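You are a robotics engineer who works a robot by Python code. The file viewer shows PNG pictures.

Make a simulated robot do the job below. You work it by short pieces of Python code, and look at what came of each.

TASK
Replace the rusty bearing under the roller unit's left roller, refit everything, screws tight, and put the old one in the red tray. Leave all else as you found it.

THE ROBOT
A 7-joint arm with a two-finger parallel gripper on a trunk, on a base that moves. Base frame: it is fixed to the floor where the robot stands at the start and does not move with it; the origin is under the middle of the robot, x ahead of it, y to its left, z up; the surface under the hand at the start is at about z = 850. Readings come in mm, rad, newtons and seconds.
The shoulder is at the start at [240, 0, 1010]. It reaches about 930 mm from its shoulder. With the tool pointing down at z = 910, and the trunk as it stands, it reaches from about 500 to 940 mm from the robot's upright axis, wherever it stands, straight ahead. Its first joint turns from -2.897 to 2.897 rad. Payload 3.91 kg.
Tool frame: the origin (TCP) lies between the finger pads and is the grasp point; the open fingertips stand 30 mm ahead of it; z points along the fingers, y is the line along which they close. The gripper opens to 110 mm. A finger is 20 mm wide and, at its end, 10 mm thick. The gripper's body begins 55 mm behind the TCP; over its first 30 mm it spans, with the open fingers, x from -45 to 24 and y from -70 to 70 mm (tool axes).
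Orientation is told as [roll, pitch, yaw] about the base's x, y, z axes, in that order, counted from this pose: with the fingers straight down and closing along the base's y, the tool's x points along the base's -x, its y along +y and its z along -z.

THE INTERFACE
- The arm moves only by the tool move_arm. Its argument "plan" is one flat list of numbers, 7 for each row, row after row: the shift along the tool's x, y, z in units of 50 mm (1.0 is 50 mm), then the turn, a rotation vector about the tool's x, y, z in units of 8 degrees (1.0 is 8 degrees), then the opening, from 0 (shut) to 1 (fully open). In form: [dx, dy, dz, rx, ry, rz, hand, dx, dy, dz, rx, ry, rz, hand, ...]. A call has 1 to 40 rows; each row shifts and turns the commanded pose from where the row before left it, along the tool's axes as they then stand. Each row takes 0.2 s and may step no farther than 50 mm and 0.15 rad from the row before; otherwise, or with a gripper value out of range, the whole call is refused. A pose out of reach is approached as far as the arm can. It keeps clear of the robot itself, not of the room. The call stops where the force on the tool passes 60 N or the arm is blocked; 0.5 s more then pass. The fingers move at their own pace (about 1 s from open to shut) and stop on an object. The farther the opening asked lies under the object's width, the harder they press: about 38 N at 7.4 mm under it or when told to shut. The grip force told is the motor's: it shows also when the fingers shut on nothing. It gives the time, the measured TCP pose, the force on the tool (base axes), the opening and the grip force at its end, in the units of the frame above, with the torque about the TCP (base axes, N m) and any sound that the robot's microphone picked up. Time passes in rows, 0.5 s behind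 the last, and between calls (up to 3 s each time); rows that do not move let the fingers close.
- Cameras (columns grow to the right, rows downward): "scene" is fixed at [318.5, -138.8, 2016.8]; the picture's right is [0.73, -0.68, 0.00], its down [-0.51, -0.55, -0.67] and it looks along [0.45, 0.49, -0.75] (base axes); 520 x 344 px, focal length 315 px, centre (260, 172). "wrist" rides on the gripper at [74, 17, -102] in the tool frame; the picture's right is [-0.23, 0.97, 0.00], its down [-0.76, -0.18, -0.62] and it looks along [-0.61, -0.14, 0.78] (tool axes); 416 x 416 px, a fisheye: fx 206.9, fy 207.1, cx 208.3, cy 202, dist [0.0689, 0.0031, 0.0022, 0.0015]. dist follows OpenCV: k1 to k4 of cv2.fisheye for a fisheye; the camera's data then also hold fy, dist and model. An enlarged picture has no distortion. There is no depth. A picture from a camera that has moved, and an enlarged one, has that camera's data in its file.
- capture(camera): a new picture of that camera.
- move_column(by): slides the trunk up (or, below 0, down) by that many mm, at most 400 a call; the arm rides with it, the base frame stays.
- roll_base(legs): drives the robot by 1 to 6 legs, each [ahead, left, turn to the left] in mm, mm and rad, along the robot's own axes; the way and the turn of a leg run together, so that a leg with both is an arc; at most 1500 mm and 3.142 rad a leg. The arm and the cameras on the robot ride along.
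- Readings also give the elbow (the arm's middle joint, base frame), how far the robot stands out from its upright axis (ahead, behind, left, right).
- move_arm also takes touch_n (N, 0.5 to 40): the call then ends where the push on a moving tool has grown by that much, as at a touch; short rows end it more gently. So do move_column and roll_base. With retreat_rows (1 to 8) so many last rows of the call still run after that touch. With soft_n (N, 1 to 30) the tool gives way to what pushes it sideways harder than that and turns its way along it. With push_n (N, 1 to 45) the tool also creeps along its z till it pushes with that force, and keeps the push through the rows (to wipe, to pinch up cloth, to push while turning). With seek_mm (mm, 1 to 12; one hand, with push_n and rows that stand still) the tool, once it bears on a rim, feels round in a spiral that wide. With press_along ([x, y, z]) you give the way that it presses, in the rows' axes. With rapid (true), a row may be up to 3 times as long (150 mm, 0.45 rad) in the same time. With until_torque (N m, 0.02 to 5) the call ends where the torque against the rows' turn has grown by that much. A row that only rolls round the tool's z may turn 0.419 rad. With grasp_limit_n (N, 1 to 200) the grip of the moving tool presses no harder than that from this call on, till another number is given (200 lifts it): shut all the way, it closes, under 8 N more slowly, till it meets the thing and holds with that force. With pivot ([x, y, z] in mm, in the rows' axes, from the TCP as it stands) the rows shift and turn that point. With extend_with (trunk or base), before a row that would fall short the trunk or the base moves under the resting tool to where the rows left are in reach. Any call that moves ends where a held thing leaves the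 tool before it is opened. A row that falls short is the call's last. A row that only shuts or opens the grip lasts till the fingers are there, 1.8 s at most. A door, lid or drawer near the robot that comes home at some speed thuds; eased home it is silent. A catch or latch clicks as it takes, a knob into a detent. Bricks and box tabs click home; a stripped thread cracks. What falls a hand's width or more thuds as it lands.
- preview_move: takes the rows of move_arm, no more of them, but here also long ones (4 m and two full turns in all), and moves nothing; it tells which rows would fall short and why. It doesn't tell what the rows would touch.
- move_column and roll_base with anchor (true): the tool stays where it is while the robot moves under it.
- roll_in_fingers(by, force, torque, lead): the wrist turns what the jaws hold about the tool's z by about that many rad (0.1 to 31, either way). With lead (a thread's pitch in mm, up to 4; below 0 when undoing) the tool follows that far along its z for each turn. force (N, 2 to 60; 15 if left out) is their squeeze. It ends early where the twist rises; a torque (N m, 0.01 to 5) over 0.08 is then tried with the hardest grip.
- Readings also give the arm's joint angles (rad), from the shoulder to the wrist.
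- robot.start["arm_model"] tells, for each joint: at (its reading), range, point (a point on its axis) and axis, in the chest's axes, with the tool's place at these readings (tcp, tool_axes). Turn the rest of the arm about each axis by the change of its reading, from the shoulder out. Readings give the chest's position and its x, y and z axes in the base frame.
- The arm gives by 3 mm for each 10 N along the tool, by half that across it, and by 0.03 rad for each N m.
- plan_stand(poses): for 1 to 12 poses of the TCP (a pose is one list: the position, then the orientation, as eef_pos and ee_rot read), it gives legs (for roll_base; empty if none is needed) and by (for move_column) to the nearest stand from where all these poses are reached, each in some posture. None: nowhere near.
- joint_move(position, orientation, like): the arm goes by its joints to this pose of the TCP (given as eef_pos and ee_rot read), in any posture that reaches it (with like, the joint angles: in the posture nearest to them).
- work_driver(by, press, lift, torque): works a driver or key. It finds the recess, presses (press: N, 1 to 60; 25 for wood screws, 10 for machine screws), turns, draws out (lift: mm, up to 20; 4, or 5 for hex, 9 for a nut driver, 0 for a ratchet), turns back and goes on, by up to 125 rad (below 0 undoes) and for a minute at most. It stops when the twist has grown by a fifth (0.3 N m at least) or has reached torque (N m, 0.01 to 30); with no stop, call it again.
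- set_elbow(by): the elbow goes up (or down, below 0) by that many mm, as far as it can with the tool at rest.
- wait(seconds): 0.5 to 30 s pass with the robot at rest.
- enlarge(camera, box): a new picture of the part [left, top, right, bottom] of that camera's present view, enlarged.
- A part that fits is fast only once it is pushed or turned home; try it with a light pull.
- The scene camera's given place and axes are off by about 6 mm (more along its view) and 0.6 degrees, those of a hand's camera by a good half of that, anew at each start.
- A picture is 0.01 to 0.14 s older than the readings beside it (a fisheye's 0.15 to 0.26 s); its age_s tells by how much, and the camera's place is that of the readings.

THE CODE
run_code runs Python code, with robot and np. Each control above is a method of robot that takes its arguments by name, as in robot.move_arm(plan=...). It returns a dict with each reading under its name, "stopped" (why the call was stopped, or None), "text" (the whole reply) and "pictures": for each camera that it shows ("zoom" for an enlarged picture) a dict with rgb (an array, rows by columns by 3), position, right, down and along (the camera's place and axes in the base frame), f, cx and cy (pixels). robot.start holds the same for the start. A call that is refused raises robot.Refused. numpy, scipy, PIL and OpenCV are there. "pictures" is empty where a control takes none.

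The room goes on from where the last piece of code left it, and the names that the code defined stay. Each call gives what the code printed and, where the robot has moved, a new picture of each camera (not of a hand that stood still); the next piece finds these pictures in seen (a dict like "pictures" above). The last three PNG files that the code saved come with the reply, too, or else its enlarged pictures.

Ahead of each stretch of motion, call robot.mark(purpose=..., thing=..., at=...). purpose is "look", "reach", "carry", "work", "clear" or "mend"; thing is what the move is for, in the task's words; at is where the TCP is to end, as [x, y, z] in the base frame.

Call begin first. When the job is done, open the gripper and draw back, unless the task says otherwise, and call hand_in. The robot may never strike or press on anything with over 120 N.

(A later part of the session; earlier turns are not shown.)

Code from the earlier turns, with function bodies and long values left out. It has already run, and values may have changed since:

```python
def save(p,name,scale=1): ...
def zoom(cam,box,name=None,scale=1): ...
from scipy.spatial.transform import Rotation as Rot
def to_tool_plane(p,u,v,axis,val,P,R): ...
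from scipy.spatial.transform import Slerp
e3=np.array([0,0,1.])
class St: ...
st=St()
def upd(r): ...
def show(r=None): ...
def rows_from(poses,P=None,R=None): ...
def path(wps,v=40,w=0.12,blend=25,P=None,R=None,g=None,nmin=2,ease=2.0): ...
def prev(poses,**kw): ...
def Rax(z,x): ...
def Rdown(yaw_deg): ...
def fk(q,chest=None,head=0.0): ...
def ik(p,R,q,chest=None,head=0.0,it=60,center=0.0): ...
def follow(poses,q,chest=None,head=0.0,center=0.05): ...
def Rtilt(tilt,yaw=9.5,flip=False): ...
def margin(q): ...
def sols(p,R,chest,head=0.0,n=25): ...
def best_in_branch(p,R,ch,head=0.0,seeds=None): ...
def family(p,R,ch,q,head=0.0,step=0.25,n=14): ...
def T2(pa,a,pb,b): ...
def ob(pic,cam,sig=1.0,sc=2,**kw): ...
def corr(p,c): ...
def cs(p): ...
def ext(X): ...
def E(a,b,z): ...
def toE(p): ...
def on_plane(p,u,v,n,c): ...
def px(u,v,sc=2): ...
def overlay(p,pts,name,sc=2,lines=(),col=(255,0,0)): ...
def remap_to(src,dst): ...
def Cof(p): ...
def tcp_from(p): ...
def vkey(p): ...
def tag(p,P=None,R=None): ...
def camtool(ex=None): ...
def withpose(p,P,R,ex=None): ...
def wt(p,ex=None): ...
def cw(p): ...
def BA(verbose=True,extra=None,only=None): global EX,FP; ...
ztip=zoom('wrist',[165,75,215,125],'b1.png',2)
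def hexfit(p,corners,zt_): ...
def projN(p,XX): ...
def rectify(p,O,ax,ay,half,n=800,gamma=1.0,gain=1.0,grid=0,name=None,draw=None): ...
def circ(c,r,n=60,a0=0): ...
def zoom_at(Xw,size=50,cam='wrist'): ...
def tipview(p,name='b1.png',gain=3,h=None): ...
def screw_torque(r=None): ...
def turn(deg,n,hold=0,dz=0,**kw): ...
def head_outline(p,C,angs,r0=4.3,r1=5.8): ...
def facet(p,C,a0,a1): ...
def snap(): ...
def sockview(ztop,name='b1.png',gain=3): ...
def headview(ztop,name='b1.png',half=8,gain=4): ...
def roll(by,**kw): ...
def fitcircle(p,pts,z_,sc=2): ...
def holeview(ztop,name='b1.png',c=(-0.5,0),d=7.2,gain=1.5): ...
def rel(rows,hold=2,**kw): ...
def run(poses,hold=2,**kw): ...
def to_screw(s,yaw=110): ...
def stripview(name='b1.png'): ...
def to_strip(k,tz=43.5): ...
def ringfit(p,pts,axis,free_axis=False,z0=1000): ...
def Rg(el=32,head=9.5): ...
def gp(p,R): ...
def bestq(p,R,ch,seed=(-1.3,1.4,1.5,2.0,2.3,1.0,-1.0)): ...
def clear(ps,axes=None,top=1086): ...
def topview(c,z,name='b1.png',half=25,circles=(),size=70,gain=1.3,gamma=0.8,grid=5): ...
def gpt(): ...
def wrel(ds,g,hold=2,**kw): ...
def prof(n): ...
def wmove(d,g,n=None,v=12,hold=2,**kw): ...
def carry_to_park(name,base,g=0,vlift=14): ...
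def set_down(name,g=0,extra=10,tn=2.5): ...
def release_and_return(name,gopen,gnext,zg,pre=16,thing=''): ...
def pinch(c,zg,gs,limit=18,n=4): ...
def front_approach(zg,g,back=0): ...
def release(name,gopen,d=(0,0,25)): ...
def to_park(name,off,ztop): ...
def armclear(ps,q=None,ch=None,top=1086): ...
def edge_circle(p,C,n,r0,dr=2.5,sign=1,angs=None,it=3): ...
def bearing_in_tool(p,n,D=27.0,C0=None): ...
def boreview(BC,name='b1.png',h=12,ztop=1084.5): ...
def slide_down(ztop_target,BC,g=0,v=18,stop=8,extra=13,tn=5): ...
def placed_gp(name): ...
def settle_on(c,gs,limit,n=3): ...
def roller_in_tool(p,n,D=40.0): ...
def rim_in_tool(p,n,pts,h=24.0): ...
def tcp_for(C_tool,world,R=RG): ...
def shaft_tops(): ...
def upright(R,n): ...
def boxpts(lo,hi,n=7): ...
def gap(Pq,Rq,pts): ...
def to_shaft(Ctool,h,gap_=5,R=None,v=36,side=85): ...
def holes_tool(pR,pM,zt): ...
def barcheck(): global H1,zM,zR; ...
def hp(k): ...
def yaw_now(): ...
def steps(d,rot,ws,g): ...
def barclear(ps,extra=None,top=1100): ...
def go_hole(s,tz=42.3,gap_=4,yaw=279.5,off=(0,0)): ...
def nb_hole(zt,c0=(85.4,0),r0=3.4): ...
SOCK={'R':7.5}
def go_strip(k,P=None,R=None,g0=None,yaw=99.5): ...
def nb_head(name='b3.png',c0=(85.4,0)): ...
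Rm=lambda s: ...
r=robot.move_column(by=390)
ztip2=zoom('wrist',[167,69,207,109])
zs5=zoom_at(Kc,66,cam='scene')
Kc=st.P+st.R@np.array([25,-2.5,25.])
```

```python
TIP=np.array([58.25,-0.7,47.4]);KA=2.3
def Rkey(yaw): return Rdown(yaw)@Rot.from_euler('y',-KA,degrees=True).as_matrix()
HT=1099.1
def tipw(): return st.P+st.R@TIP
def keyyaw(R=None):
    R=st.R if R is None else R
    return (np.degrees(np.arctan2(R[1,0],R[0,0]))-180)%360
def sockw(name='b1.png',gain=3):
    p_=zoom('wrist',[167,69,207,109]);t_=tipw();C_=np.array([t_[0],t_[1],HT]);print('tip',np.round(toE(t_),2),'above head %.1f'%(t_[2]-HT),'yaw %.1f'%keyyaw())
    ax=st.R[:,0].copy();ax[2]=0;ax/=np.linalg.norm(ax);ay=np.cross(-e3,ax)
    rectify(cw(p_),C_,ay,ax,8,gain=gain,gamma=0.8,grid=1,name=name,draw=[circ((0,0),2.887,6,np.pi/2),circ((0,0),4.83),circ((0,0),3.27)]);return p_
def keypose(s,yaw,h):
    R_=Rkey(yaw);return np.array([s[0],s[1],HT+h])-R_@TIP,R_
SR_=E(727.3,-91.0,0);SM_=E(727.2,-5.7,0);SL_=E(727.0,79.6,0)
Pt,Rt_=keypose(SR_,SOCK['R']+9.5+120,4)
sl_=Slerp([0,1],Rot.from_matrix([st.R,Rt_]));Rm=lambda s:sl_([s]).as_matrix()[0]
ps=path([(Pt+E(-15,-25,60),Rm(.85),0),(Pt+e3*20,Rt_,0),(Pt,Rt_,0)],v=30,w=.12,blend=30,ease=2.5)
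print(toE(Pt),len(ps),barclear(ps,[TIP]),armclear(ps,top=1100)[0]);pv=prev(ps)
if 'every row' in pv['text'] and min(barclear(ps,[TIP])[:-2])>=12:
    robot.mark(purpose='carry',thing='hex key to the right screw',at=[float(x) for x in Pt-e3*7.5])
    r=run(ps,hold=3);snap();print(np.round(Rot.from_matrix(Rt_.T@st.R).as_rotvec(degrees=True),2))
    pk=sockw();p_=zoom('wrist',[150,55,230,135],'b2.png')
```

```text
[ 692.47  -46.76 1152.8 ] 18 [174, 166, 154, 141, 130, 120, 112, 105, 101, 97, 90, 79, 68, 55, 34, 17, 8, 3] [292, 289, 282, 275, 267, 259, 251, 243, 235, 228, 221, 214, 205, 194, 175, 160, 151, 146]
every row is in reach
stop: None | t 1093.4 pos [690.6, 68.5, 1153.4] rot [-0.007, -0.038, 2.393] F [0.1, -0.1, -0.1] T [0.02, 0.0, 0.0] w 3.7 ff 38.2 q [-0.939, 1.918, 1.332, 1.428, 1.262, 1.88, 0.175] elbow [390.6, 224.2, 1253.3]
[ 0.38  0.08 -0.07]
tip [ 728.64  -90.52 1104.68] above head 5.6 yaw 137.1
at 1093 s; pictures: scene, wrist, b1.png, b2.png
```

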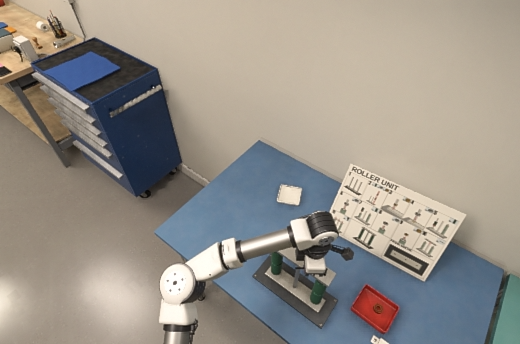

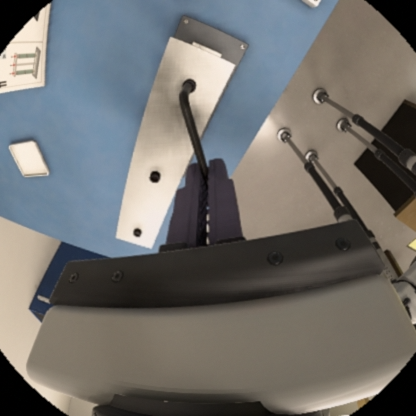

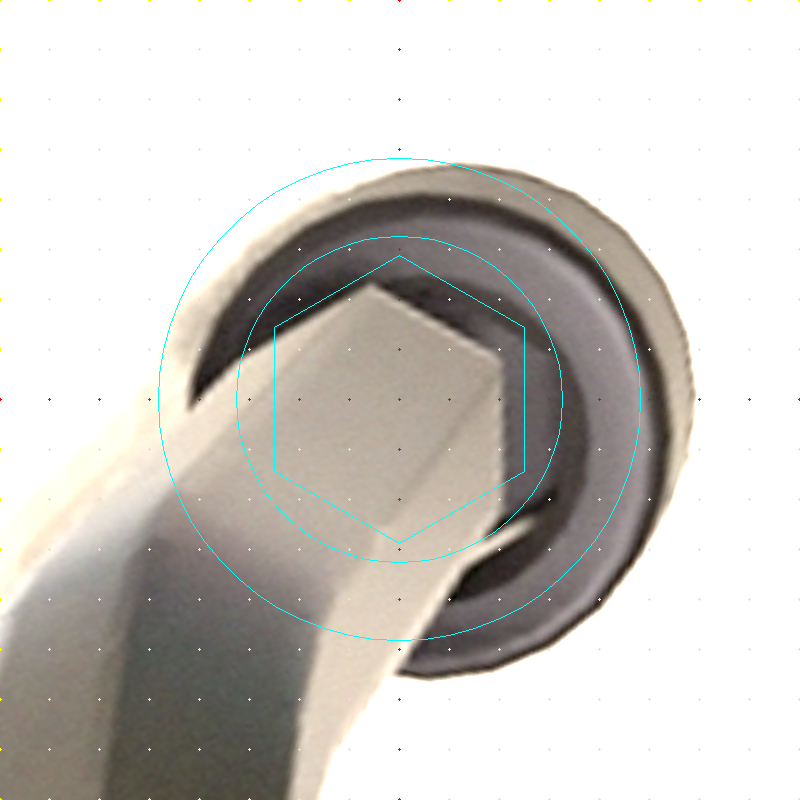

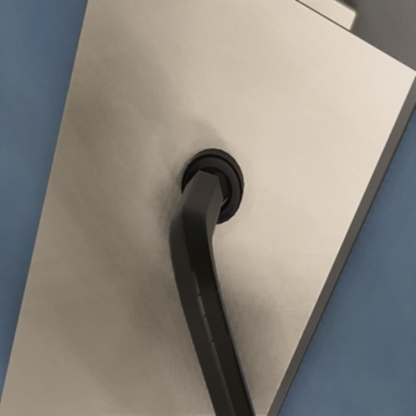

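```python
def kmove(rows,hold=2,**kw):
    """rows of (x,y,down,cw deg) in the level frame under the key; turns are about the plumb line through the tip"""
    Q_=Rot.from_euler('y',KA,degrees=True).as_matrix();out=[]
    for x_,y_,z_,a_ in rows: out.append(tuple(Q_@np.array([x_,y_,z_]))+tuple(Q_@np.array([0,0,a_]))+(0,))
    r=rel(out,hold=hold,pivot=[float(u) for u in TIP],**kw);snap()
    F_=np.array(r.get('mean force',r['force']));T_=np.array(r['wrist_torque']);arm_=st.R@TIP/1000
    print('   tip',np.round(toE(tipw()),2),'yaw %.1f'%keyyaw(),'Tscrew(+ = resisting cw) %.2f'%(T_[2]-np.cross(arm_,F_)[2]),'Ftool',np.round(st.R.T@F_,1),'Tz %.2f'%T_[2],[k+':'+str(r[k]) for k in r if 'sound' in k or 'heard' in k])
    return r
r=kmove([(-0.45,0.35,2.2,0),(-0.3,0.25,2.0,0)],hold=2,touch_n=2.5);pk=sockw()
```

```text
stop: None | t 1094.4 pos [689.7, 69.0, 1149.5] rot [-0.007, -0.038, 2.394] F [0.0, 0.0, -0.3] T [0.01, 0.0, -0.01] w 3.7 ff 38.6 q [-0.946, 1.911, 1.333, 1.44, 1.267, 1.873, 0.171] elbow [386.6, 222.0, 1248.9]
   tip [ 728.3   -89.96 1100.42] yaw 137.2 Tscrew(+ = resisting cw) -0.02 Ftool [-0.1 -0.2  0.2] Tz -0.01 []
tip [ 728.3   -89.96 1100.42] above head 1.3 yaw 137.2
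at 1094 s; pictures: scene, wrist, b1.png
```

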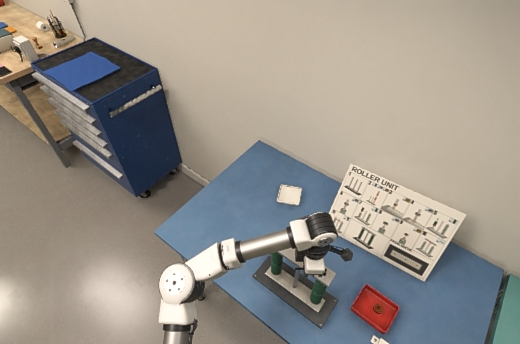

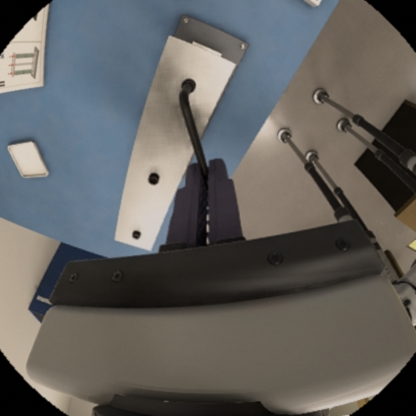

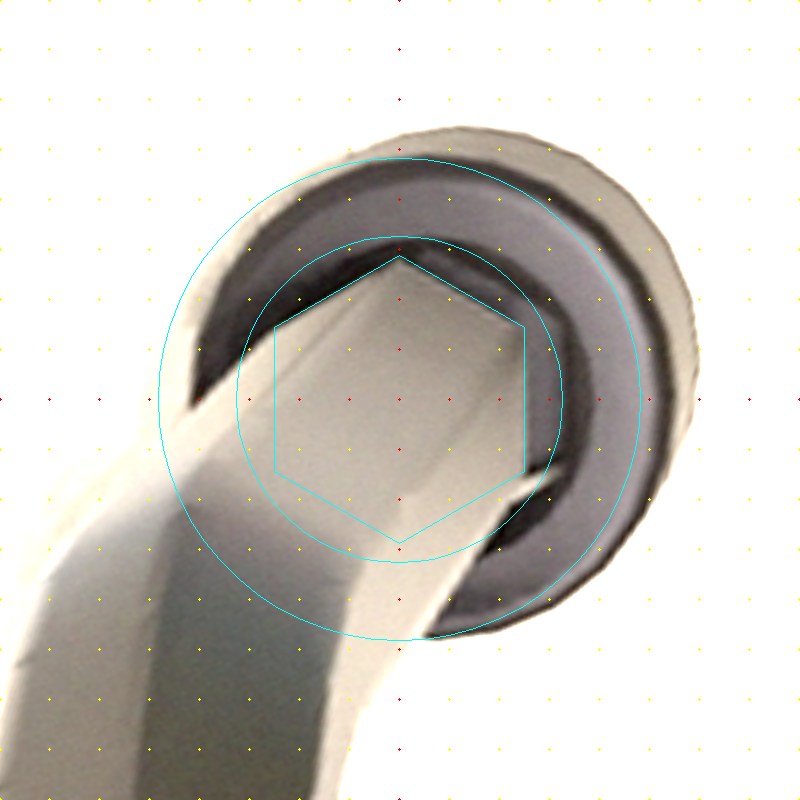

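```python
r=kmove([(0,0.65,0.3,0),(0,0,0.5,0)]+[(0,0,1.1,0)]*6,hold=2,touch_n=3);pk=sockw()
```

```text
stop: stopped in row 9: the force on the tool changed by as much as was asked; the commanded pose now lies on the row's line, as far along as the tool got | t 1096.7 pos [689.5, 68.8, 1144.1] rot [-0.006, -0.038, 2.394] F [-0.4, -0.4, 0.8] T [-0.06, -0.02, -0.02] w 3.7 ff 37.7 q [-0.949, 1.904, 1.337, 1.452, 1.269, 1.866, 0.166] elbow [386.3, 224.8, 1248.5]
   tip [ 727.07  -90.11 1095.03] yaw 137.2 Tscrew(+ = resisting cw) 0.01 Ftool [-0.1  0.6 -0.8] Tz -0.02 []
tip [ 727.07  -90.11 1095.03] above head -4.1 yaw 137.2
at 1097 s; pictures: scene, wrist, b1.png
```

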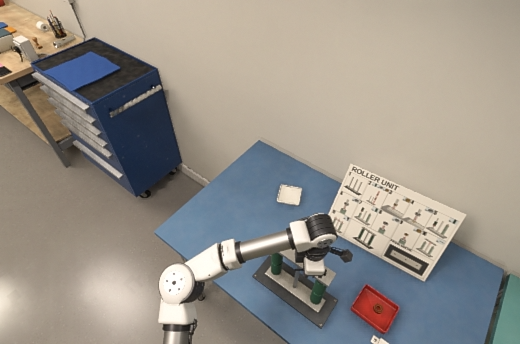

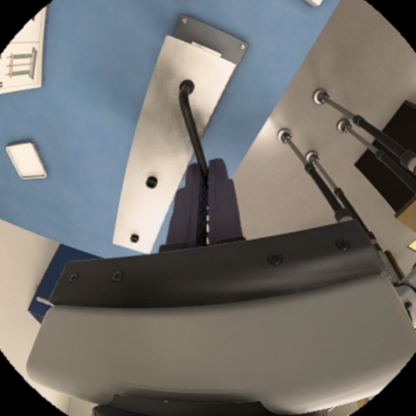

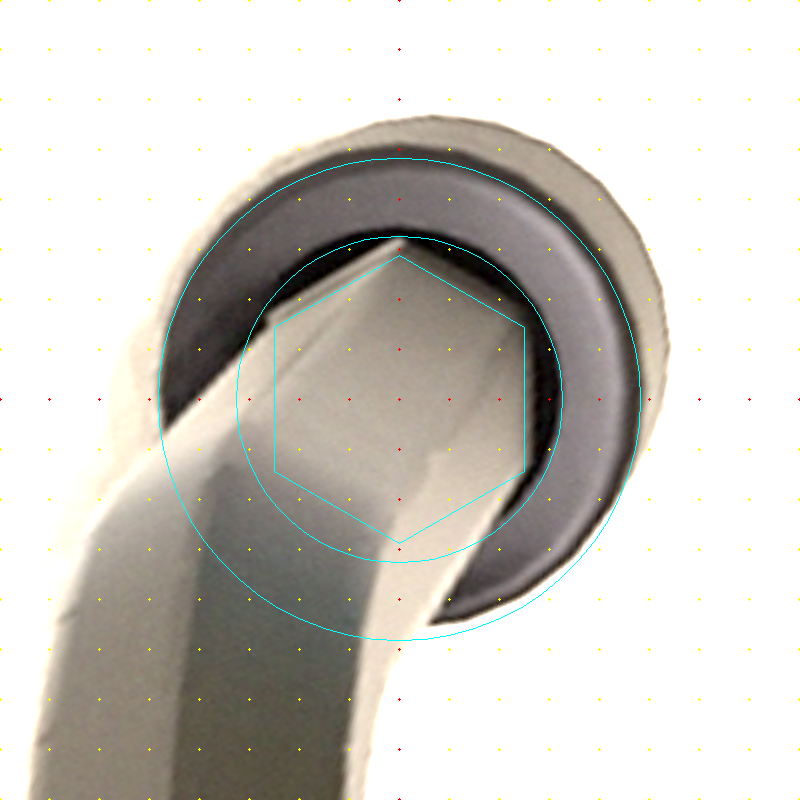

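```python
robot.mark(purpose='work',thing='right screw',at=[float(x) for x in st.P])
r=kmove([(0,0,0,2)]*4,hold=3,until_torque=0.5);pk=sockw()
```

```text
stop: None | t 1098.1 pos [695.9, 72.9, 1144.3] rot [-0.008, -0.039, 2.258] F [-0.7, 0.0, -1.3] T [0.07, 0.1, 0.15] w 3.8 ff 38.1 q [-0.941, 1.897, 1.333, 1.428, 1.292, 1.873, 0.319] elbow [392.1, 222.1, 1245.2]
   tip [ 727.55  -90.88 1095.82] yaw 129.4 Tscrew(+ = resisting cw) 0.20 Ftool [-1.4  0.9 -0.1] Tz 0.15 []
tip [ 727.55  -90.88 1095.82] above head -3.3 yaw 129.4
at 1098 s; pictures: scene, wrist, b1.png
```

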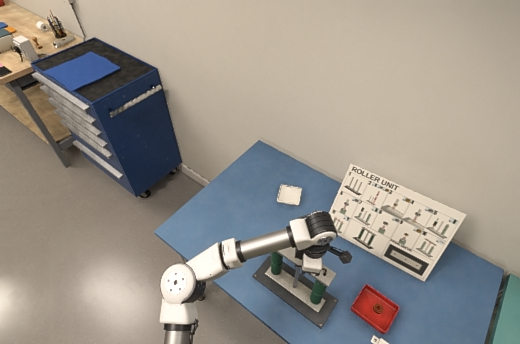

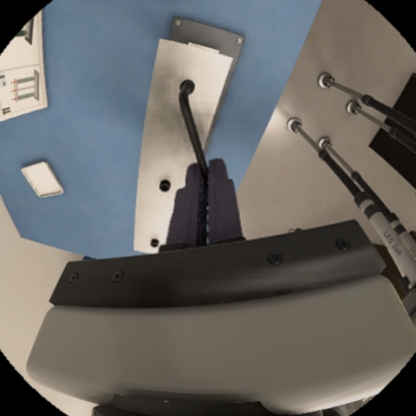

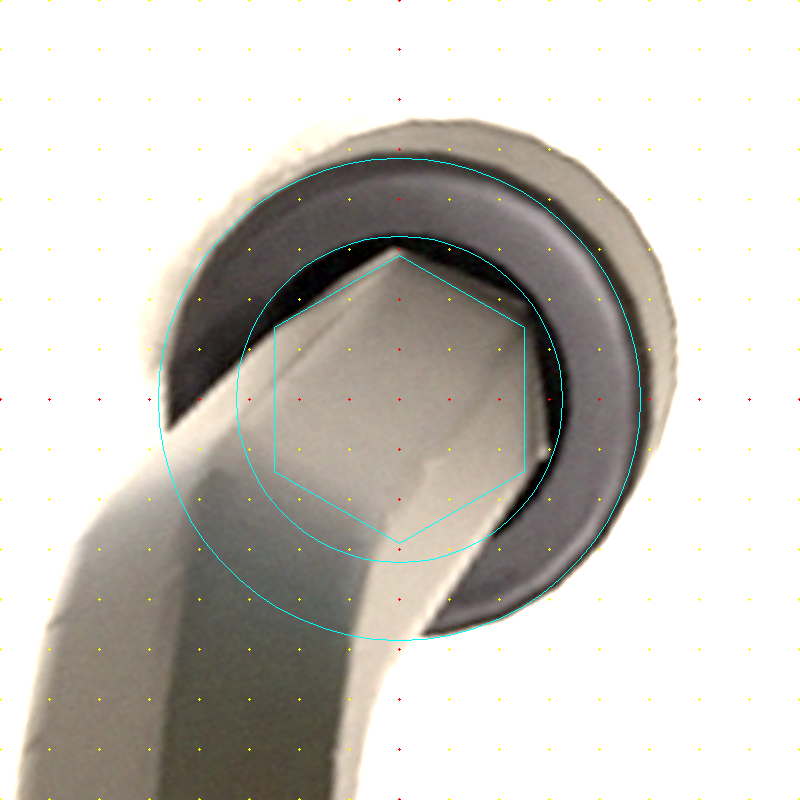

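```python
r=kmove([(0,0,0,2)]*5,hold=3,until_torque=0.5);pk=sockw()
```

```text
stop: None | t 1099.8 pos [702.3, 79.4, 1144.6] rot [-0.011, -0.036, 2.082] F [0.3, 0.7, 0.9] T [0.07, 0.11, 0.26] w 3.8 ff 37.9 q [-0.929, 1.885, 1.328, 1.398, 1.319, 1.876, 0.518] elbow [393.8, 222.7, 1241.1]
   tip [ 726.8   -90.75 1095.8 ] yaw 119.3 Tscrew(+ = resisting cw) 0.31 Ftool [-0.6  0.9 -0.7] Tz 0.26 []
tip [ 726.8   -90.75 1095.8 ] above head -3.3 yaw 119.3
at 1100 s; pictures: scene, wrist, b1.png
```

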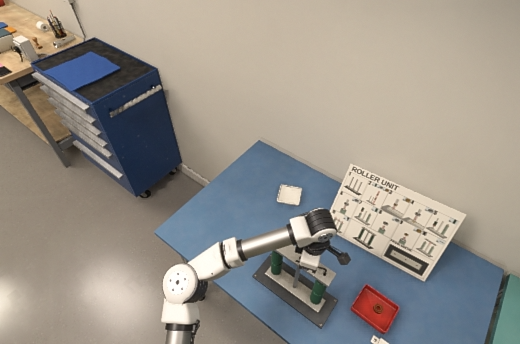

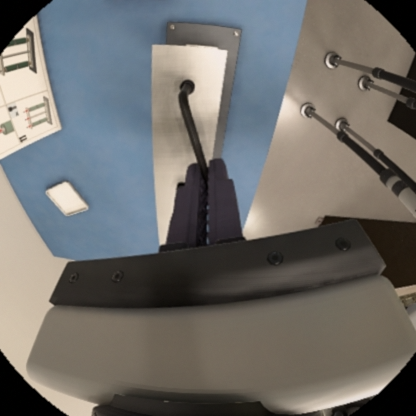

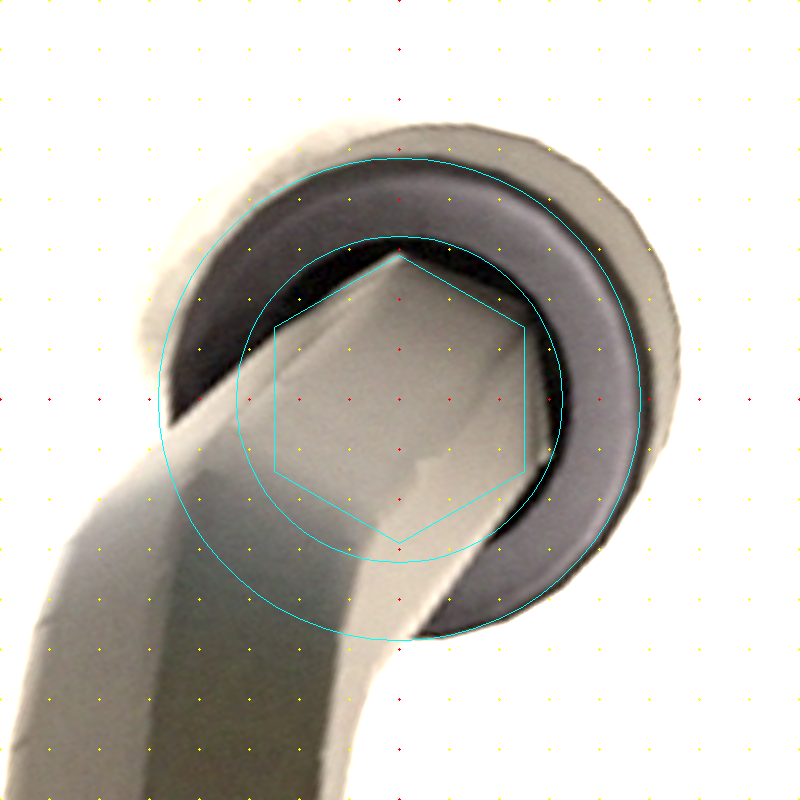

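```python
r=kmove([(0,0,0,3)]*8,hold=3,until_torque=0.45);pk=sockw()
```

```text
stop: None | t 1102.1 pos [725.0, 86.0, 1144.7] rot [-0.011, -0.036, 1.663] F [-2.6, -0.3, 1.6] T [0.08, 0.09, 0.45] w 4.1 ff 38.0 q [-0.88, 1.868, 1.328, 1.302, 1.375, 1.887, 0.991] elbow [406.9, 213.1, 1231.4]
   tip [ 726.69  -90.99 1095.95] yaw 95.3 Tscrew(+ = resisting cw) 0.58 Ftool [ 0.2  2.3 -1.3] Tz 0.45 []
tip [ 726.69  -90.99 1095.95] above head -3.1 yaw 95.3
at 1102 s; pictures: scene, wrist, b1.png
```

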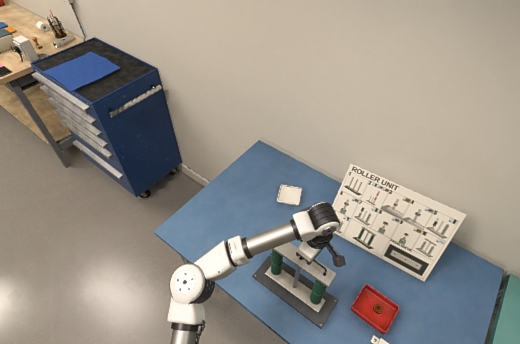

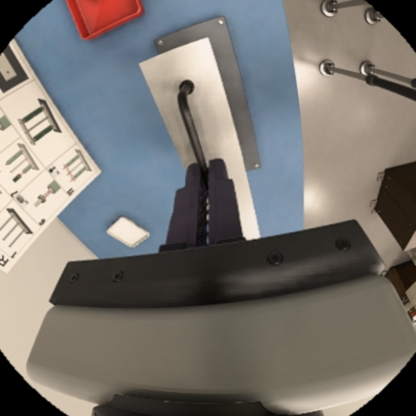

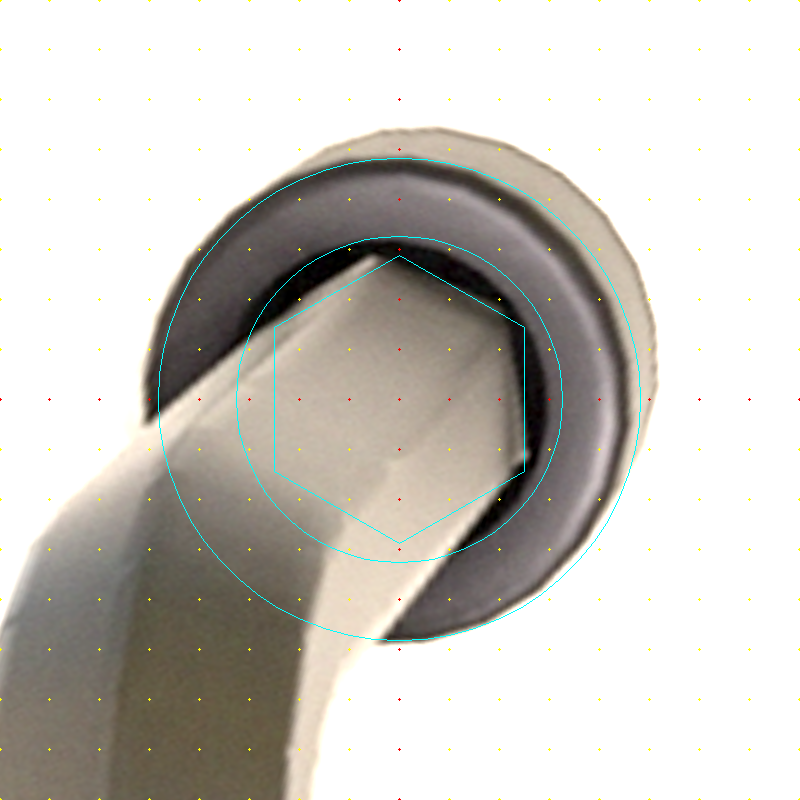

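```python
r=kmove([(0,-0.05,0.05,3)]*7,hold=3,until_torque=0.3);pk=sockw();print(r['text'].split('chest axes')[1])
```

```text
stop: None | t 1104.2 pos [746.5, 85.3, 1144.9] rot [-0.012, -0.042, 1.302] F [-4.3, 1.0, 1.0] T [-0.03, 0.12, 0.51] w 4.1 ff 38.4 q [-0.826, 1.861, 1.333, 1.22, 1.415, 1.881, 1.391] elbow [423.0, 198.4, 1229.3]
   tip [ 727.59  -90.43 1095.5 ] yaw 74.5 Tscrew(+ = resisting cw) 0.76 Ftool [ 1.2  4.5 -0.8] Tz 0.51 []
tip [ 727.59  -90.43 1095.5 ] above head -3.6 yaw 74.5
: [[1.0, -0.0029, 0.0004], [0.0029, 1.0, 0.0], [-0.0004, 0.0, 1.0]]
at 1104 s; pictures: scene, wrist, b1.png
```

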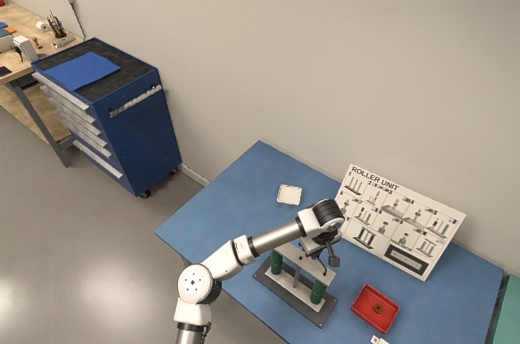

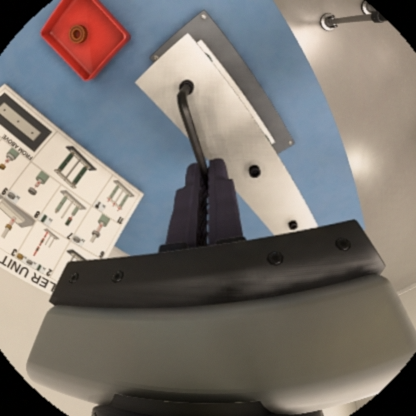

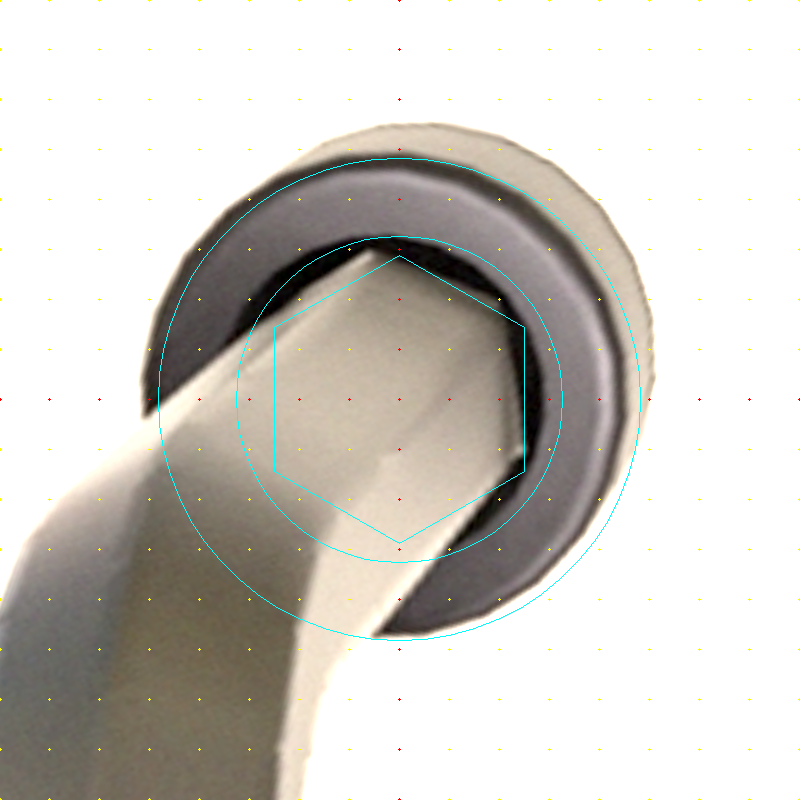

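```python
r=kmove([(0,-0.06,0.03,3)]*9,hold=3,until_torque=0.3);pk=sockw();print(r['text'].split('chest axes')[1])
```

```text
stop: None | t 1107.1 pos [769.3, 73.2, 1145.1] rot [0.0, -0.042, 0.83] F [-11.6, 2.0, -2.1] T [0.05, 0.19, 0.58] w 4.2 ff 38.5 q [-0.74, 1.855, 1.344, 1.108, 1.449, 1.883, 1.894] elbow [439.4, 176.4, 1227.6]
   tip [ 726.83  -89.49 1095.91] yaw 47.6 Tscrew(+ = resisting cw) 1.03 Ftool [5.6 8.  1.4] Tz 0.58 []
tip [ 726.83  -89.49 1095.91] above head -3.2 yaw 47.6
: [[1.0, -0.003, 0.0007], [0.003, 1.0, -0.0002], [-0.0007, 0.0002, 1.0]]
at 1107 s; pictures: scene, wrist, b1.png
```

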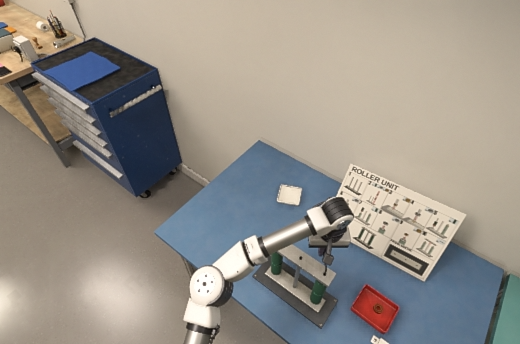

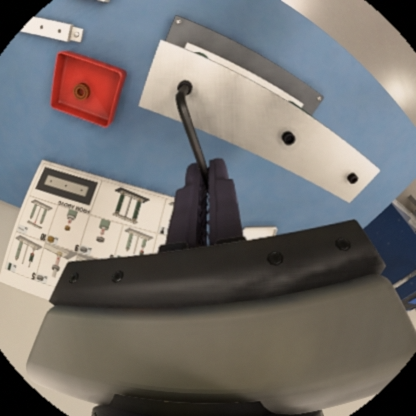

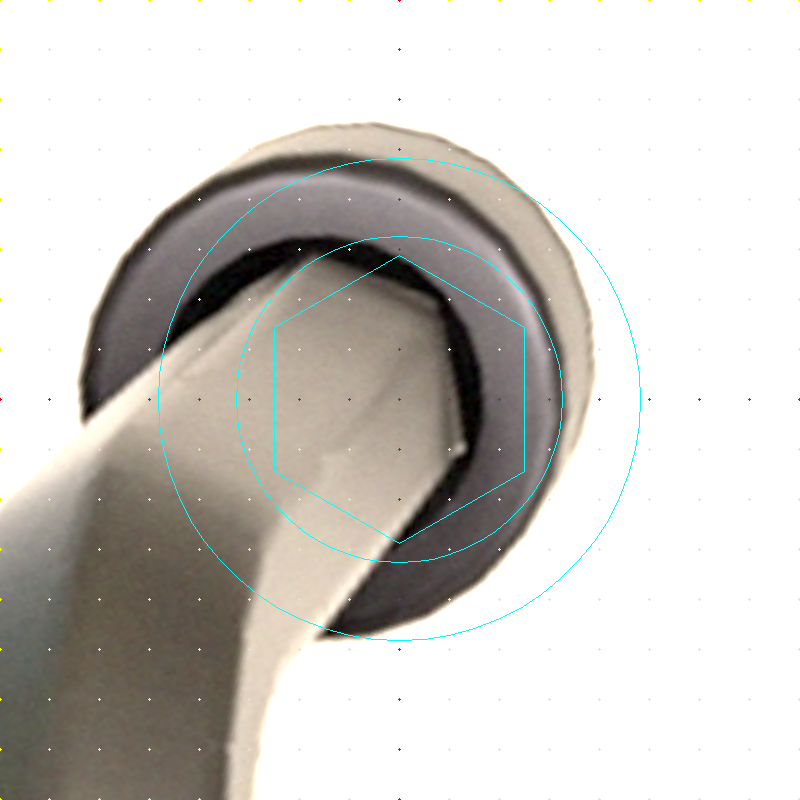

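```python
r=kmove([(0.3,0.4,0,-2.5),(0.4,0.5,0,-2.5)],hold=3);pk=sockw()
```

```text
stop: None | t 1108.2 pos [765.7, 73.8, 1145.7] rot [-0.012, -0.047, 0.906] F [0.2, -1.1, 0.6] T [-0.02, 0.05, 0.06] w 3.8 ff 37.8 q [-0.759, 1.855, 1.339, 1.133, 1.445, 1.873, 1.812] elbow [437.6, 180.8, 1228.8]
   tip [ 727.62  -91.62 1096.2 ] yaw 51.9 Tscrew(+ = resisting cw) 0.05 Ftool [ 0.6 -0.1  0.3] Tz 0.06 []
tip [ 727.62  -91.62 1096.2 ] above head -2.9 yaw 51.9
at 1108 s; pictures: scene, wrist, b1.png
```

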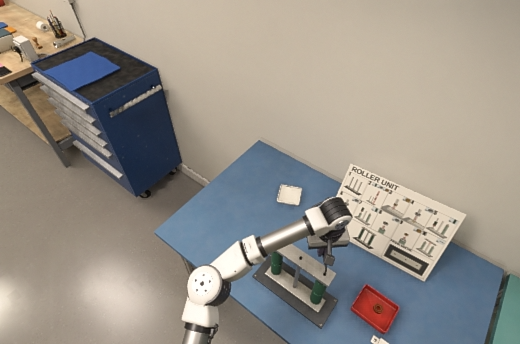

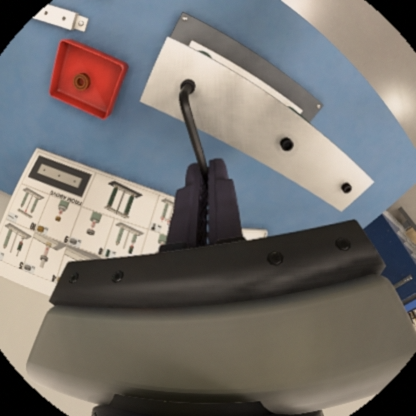

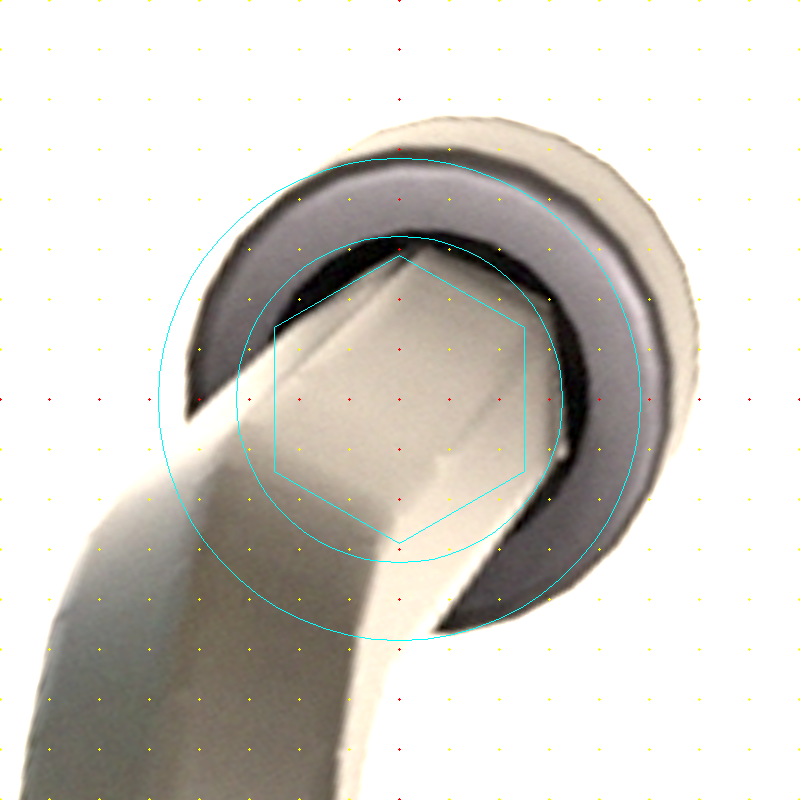

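```python
def to_next(s,yaw,h=3.5):
    Pt,Rt_=keypose(s,yaw,h);t0_=tipw();y0=keyyaw();P_,R_=st.P.copy(),st.R.copy()
    out=[(P_+e3*2.5,R_,0),(P_+e3*7,R_,0)]
    n=int(np.ceil(max(abs(yaw-y0)/7.0,7)))+2;t1=Pt+Rt_@TIP
    for s_ in np.cumsum(prof(n)):
        Rr=Rkey(y0+(yaw-y0)*s_);tt=t0_+(t1-t0_)*s_;tt[2]=HT+12+5*np.sin(np.pi*s_)-3*s_;out.append((tt-Rr@TIP,Rr,0))
    out+=[(Pt+e3*2,Rt_,0),(Pt,Rt_,0)]
    return out,Pt
def stroke(s,y0,deg): return [keypose(s,y0-d_,-3.5)+(0,) for d_ in np.linspace(0,deg,13)]
ps,Pt=to_next(SM_,SOCK['M']+9.5+60)
print(barclear(ps,[TIP],top=1099.3));pv=prev(ps+stroke(SM_,97.5,95))
print(armclear(ps+stroke(SM_,97.5,95))[1:4])
```

```text
[0, 3, 12, 13, 14, 15, 14, 13, 11, 9, 8, 5, 3]
every row is in reach
(array([-0.77,  1.86,  1.35,  1.02,  1.45,  1.86,  2.8 ]), np.float64(0.0), np.float64(0.1))
at 1108 s; pictures: scene, wrist
```

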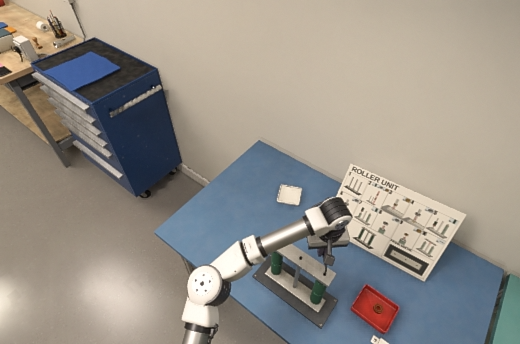

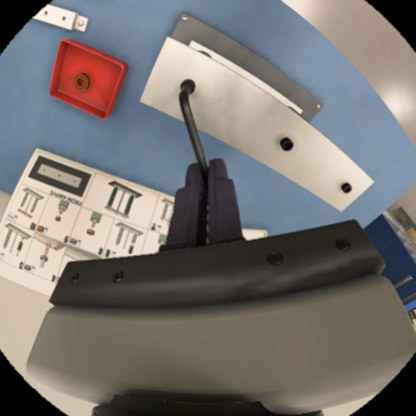

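```python
TIP=np.array([58.35,-0.3,47.4])
ps,Pt=to_next(SM_,SOCK['M']+9.5+120)
pv=prev(ps+stroke(SM_,157.5,95))
if 'every row' in pv['text']:
    robot.mark(purpose='carry',thing='hex key to the middle screw',at=[float(x) for x in Pt-e3*7])
    r=run([(st.P+e3*1,st.R,0)]+ps,hold=3);snap();print(np.round(Rot.from_matrix(ps[-1][1].T@st.R).as_rotvec(degrees=True),2))
    pk=sockw()
```

```text
every row is in reach
Traceback (most recent call last):
  File "code211", line 6, in <module>
    r=run([(st.P+e3*1,st.R,0)]+ps,hold=3);snap();print(np.round(Rot.from_matrix(ps[-1][1].T@st.R).as_rotvec(degrees=True),2))
  File "code67", line 9, in run
    r=robot.move_arm(plan=rows_from(poses),**kw); st.g=poses[-1][2]; st.aim=poses[-1]; upd(r); show(r); return r
Refused: row 11 steps farther than a row can; nothing moved
at 1108 s; pictures: scene, wrist
```

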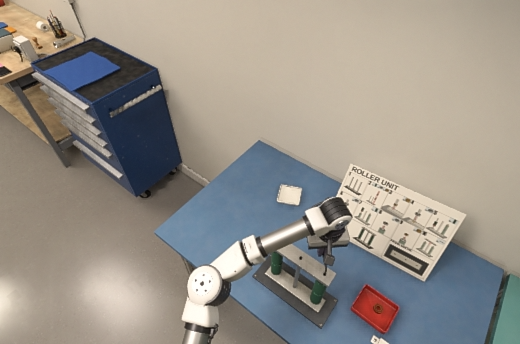

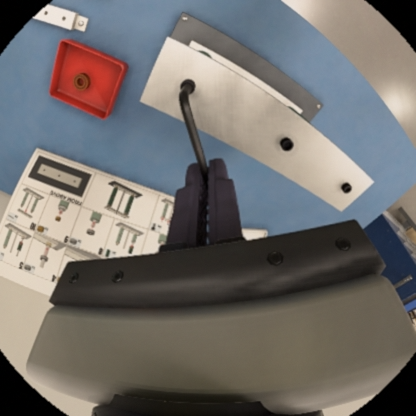

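```python
def to_next(s,yaw,h=3.5):
    Pt,Rt_=keypose(s,yaw,h);t0_=tipw();y0=keyyaw();P_,R_=st.P.copy(),st.R.copy()
    out=[(P_+e3*1.5,R_,0),(P_+e3*4,R_,0),(P_+e3*8,R_,0)]
    n=int(np.ceil(max(abs(yaw-y0)/7.6,6)))+2;t1=Pt+Rt_@TIP
    w_=np.ones(n);w_[[0,-1]]=.35;w_[[1,-2]]=.75;w_/=w_.sum()
    for s_ in np.cumsum(w_):
        Rr=Rkey(y0+(yaw-y0)*s_);tt=t0_+(t1-t0_)*s_;tt[2]=HT+10+6*np.sin(np.pi*s_)-s_;out.append((tt-Rr@TIP,Rr,0))
    out+=[(Pt+e3*2,Rt_,0),(Pt,Rt_,0)]
    return out,Pt
ps,Pt=to_next(SM_,SOCK['M']+9.5+120)
print(np.abs(np.array(rows_from(ps)).reshape(-1,7)[:,3:6]).max()*8)
r=run(ps,hold=3);snap();print(np.round(Rot.from_matrix(ps[-1][1].T@st.R).as_rotvec(degrees=True),2))
pk=sockw()
```

```text
7.480440890174922
stop: None | t 1113.1 pos [664.4, 135.1, 1152.4] rot [0.0, -0.046, 2.765] F [-0.4, 0.4, 0.0] T [0.0, 0.01, 0.02] w 3.8 ff 37.9 q [-1.103, 1.967, 1.382, 1.457, 1.189, 1.833, -0.063] elbow [345.4, 246.9, 1265.9]
[ 0.03 -0.34 -0.3 ]
tip [ 726.42   -4.67 1101.97] above head 2.9 yaw 158.5
at 1113 s; pictures: scene, wrist, b1.png
```

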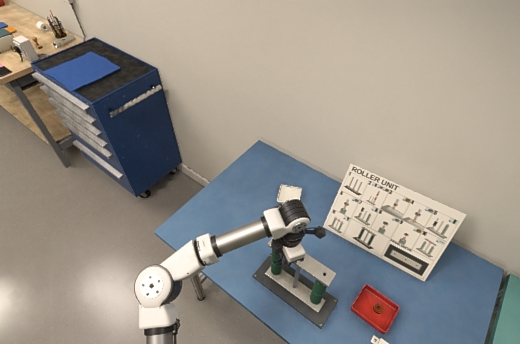

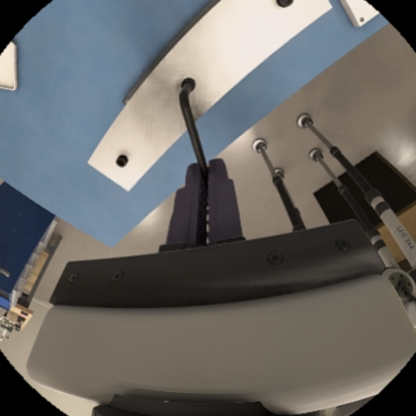

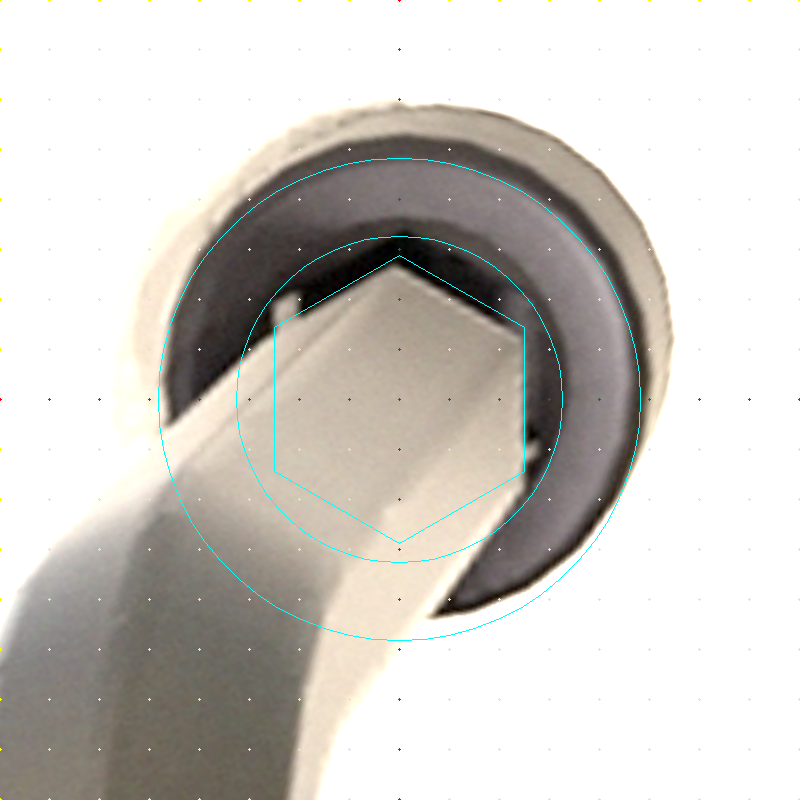

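```python
r=kmove([(0.35,-0.05,1.2,0.5),(0,0,1.2,0)]+[(0,0,1.1,0)]*6,hold=2,touch_n=3);pk=sockw()
```

```text
stop: stopped in row 7: the force on the tool changed by as much as was asked; the commanded pose now lies on the row's line, as far along as the tool got | t 1115.0 pos [665.6, 134.7, 1147.0] rot [0.0, -0.045, 2.757] F [0.5, 0.8, 0.0] T [0.01, -0.01, 0.0] w 3.8 ff 38.0 q [-1.103, 1.96, 1.388, 1.463, 1.194, 1.826, -0.056] elbow [345.5, 250.8, 1262.3]
   tip [ 727.67   -5.38 1098.  ] yaw 157.9 Tscrew(+ = resisting cw) -0.05 Ftool [ 0.2 -0.9 -0. ] Tz 0.00 []
tip [ 727.67   -5.38 1098.  ] above head -1.1 yaw 157.9
at 1115 s; pictures: scene, wrist, b1.png
```

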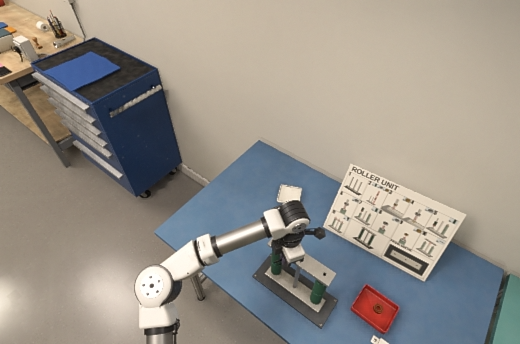

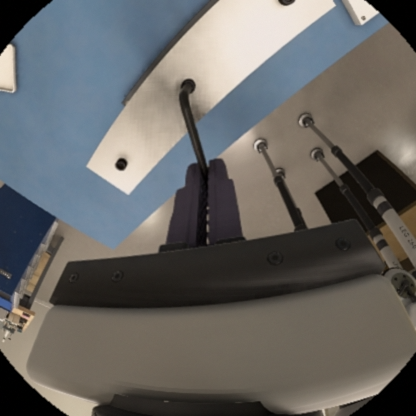

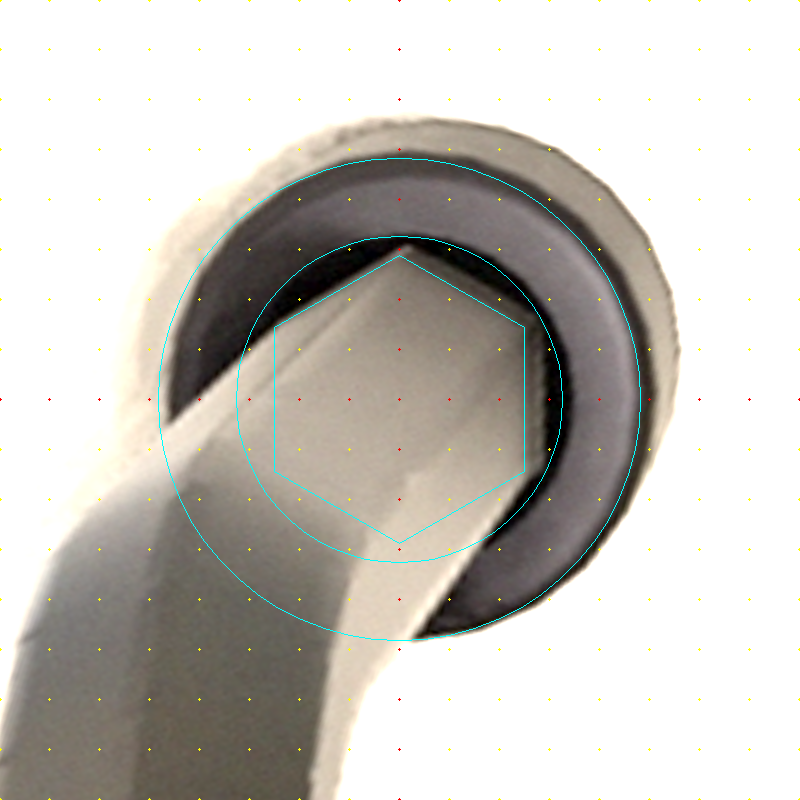

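```python
r=kmove([(0,0,0.8,0)]*4,hold=2,touch_n=3.5);pk=sockw()
```

```text
stop: None | t 1116.3 pos [665.5, 134.9, 1145.6] rot [-0.004, -0.041, 2.757] F [0.5, -0.3, 2.3] T [-0.02, -0.1, -0.03] w 3.8 ff 38.0 q [-1.107, 1.957, 1.388, 1.47, 1.197, 1.82, -0.058] elbow [340.6, 252.9, 1263.6]
   tip [ 727.6    -5.18 1095.95] yaw 158.0 Tscrew(+ = resisting cw) -0.00 Ftool [-0.1  0.5 -1.7] Tz -0.03 []
tip [ 727.6    -5.18 1095.95] above head -3.2 yaw 158.0
at 1116 s; pictures: scene, wrist, b1.png
```

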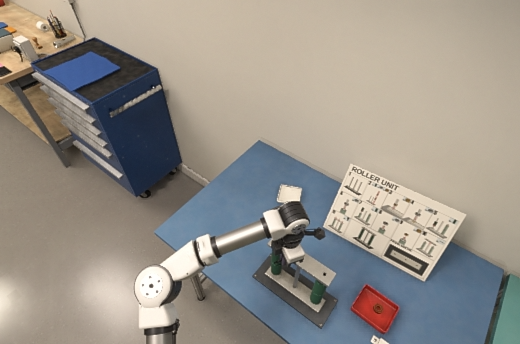

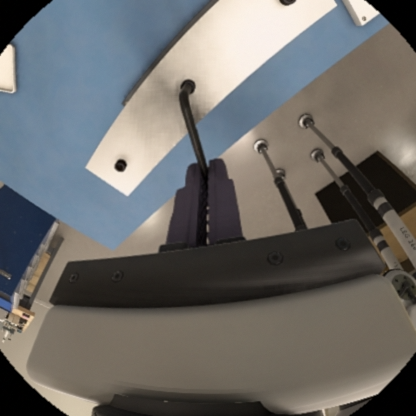

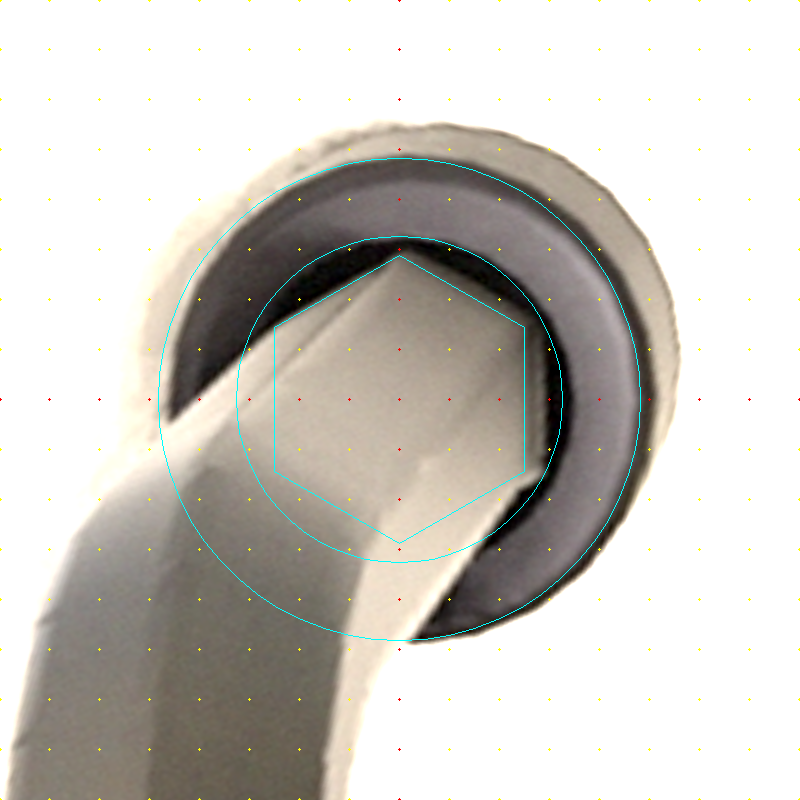

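```python
robot.mark(purpose='work',thing='middle screw',at=[float(x) for x in keypose(SM_,70,-3.5)[0]])
r=kmove([(0,0,0,2),(0,0,0,3)]+[(0,0,0,4)]*6+[(0,-0.04,0,4)]*8+[(0,0,0,2)],hold=3,until_torque=0.7);pk=sockw();print(r['text'].split('chest axes')[1])
```

```text
stop: None | t 1122.4 pos [710.7, 170.2, 1144.5] rot [0.008, -0.044, 1.669] F [-5.2, -2.2, 1.8] T [-0.06, 0.11, 0.51] w 3.5 ff 37.7 q [-0.997, 1.887, 1.37, 1.246, 1.361, 1.88, 1.164] elbow [375.6, 237.4, 1241.6]
   tip [ 725.32   -5.95 1095.43] yaw 95.7 Tscrew(+ = resisting cw) 0.84 Ftool [ 1.8  5.9 -1.8] Tz 0.51 []
tip [ 725.32   -5.95 1095.43] above head -3.7 yaw 95.7
: [[1.0, -0.003, 0.0007], [0.003, 1.0, 0.0003], [-0.0007, -0.0003, 1.0]]
at 1122 s; pictures: scene, wrist, b1.png
```

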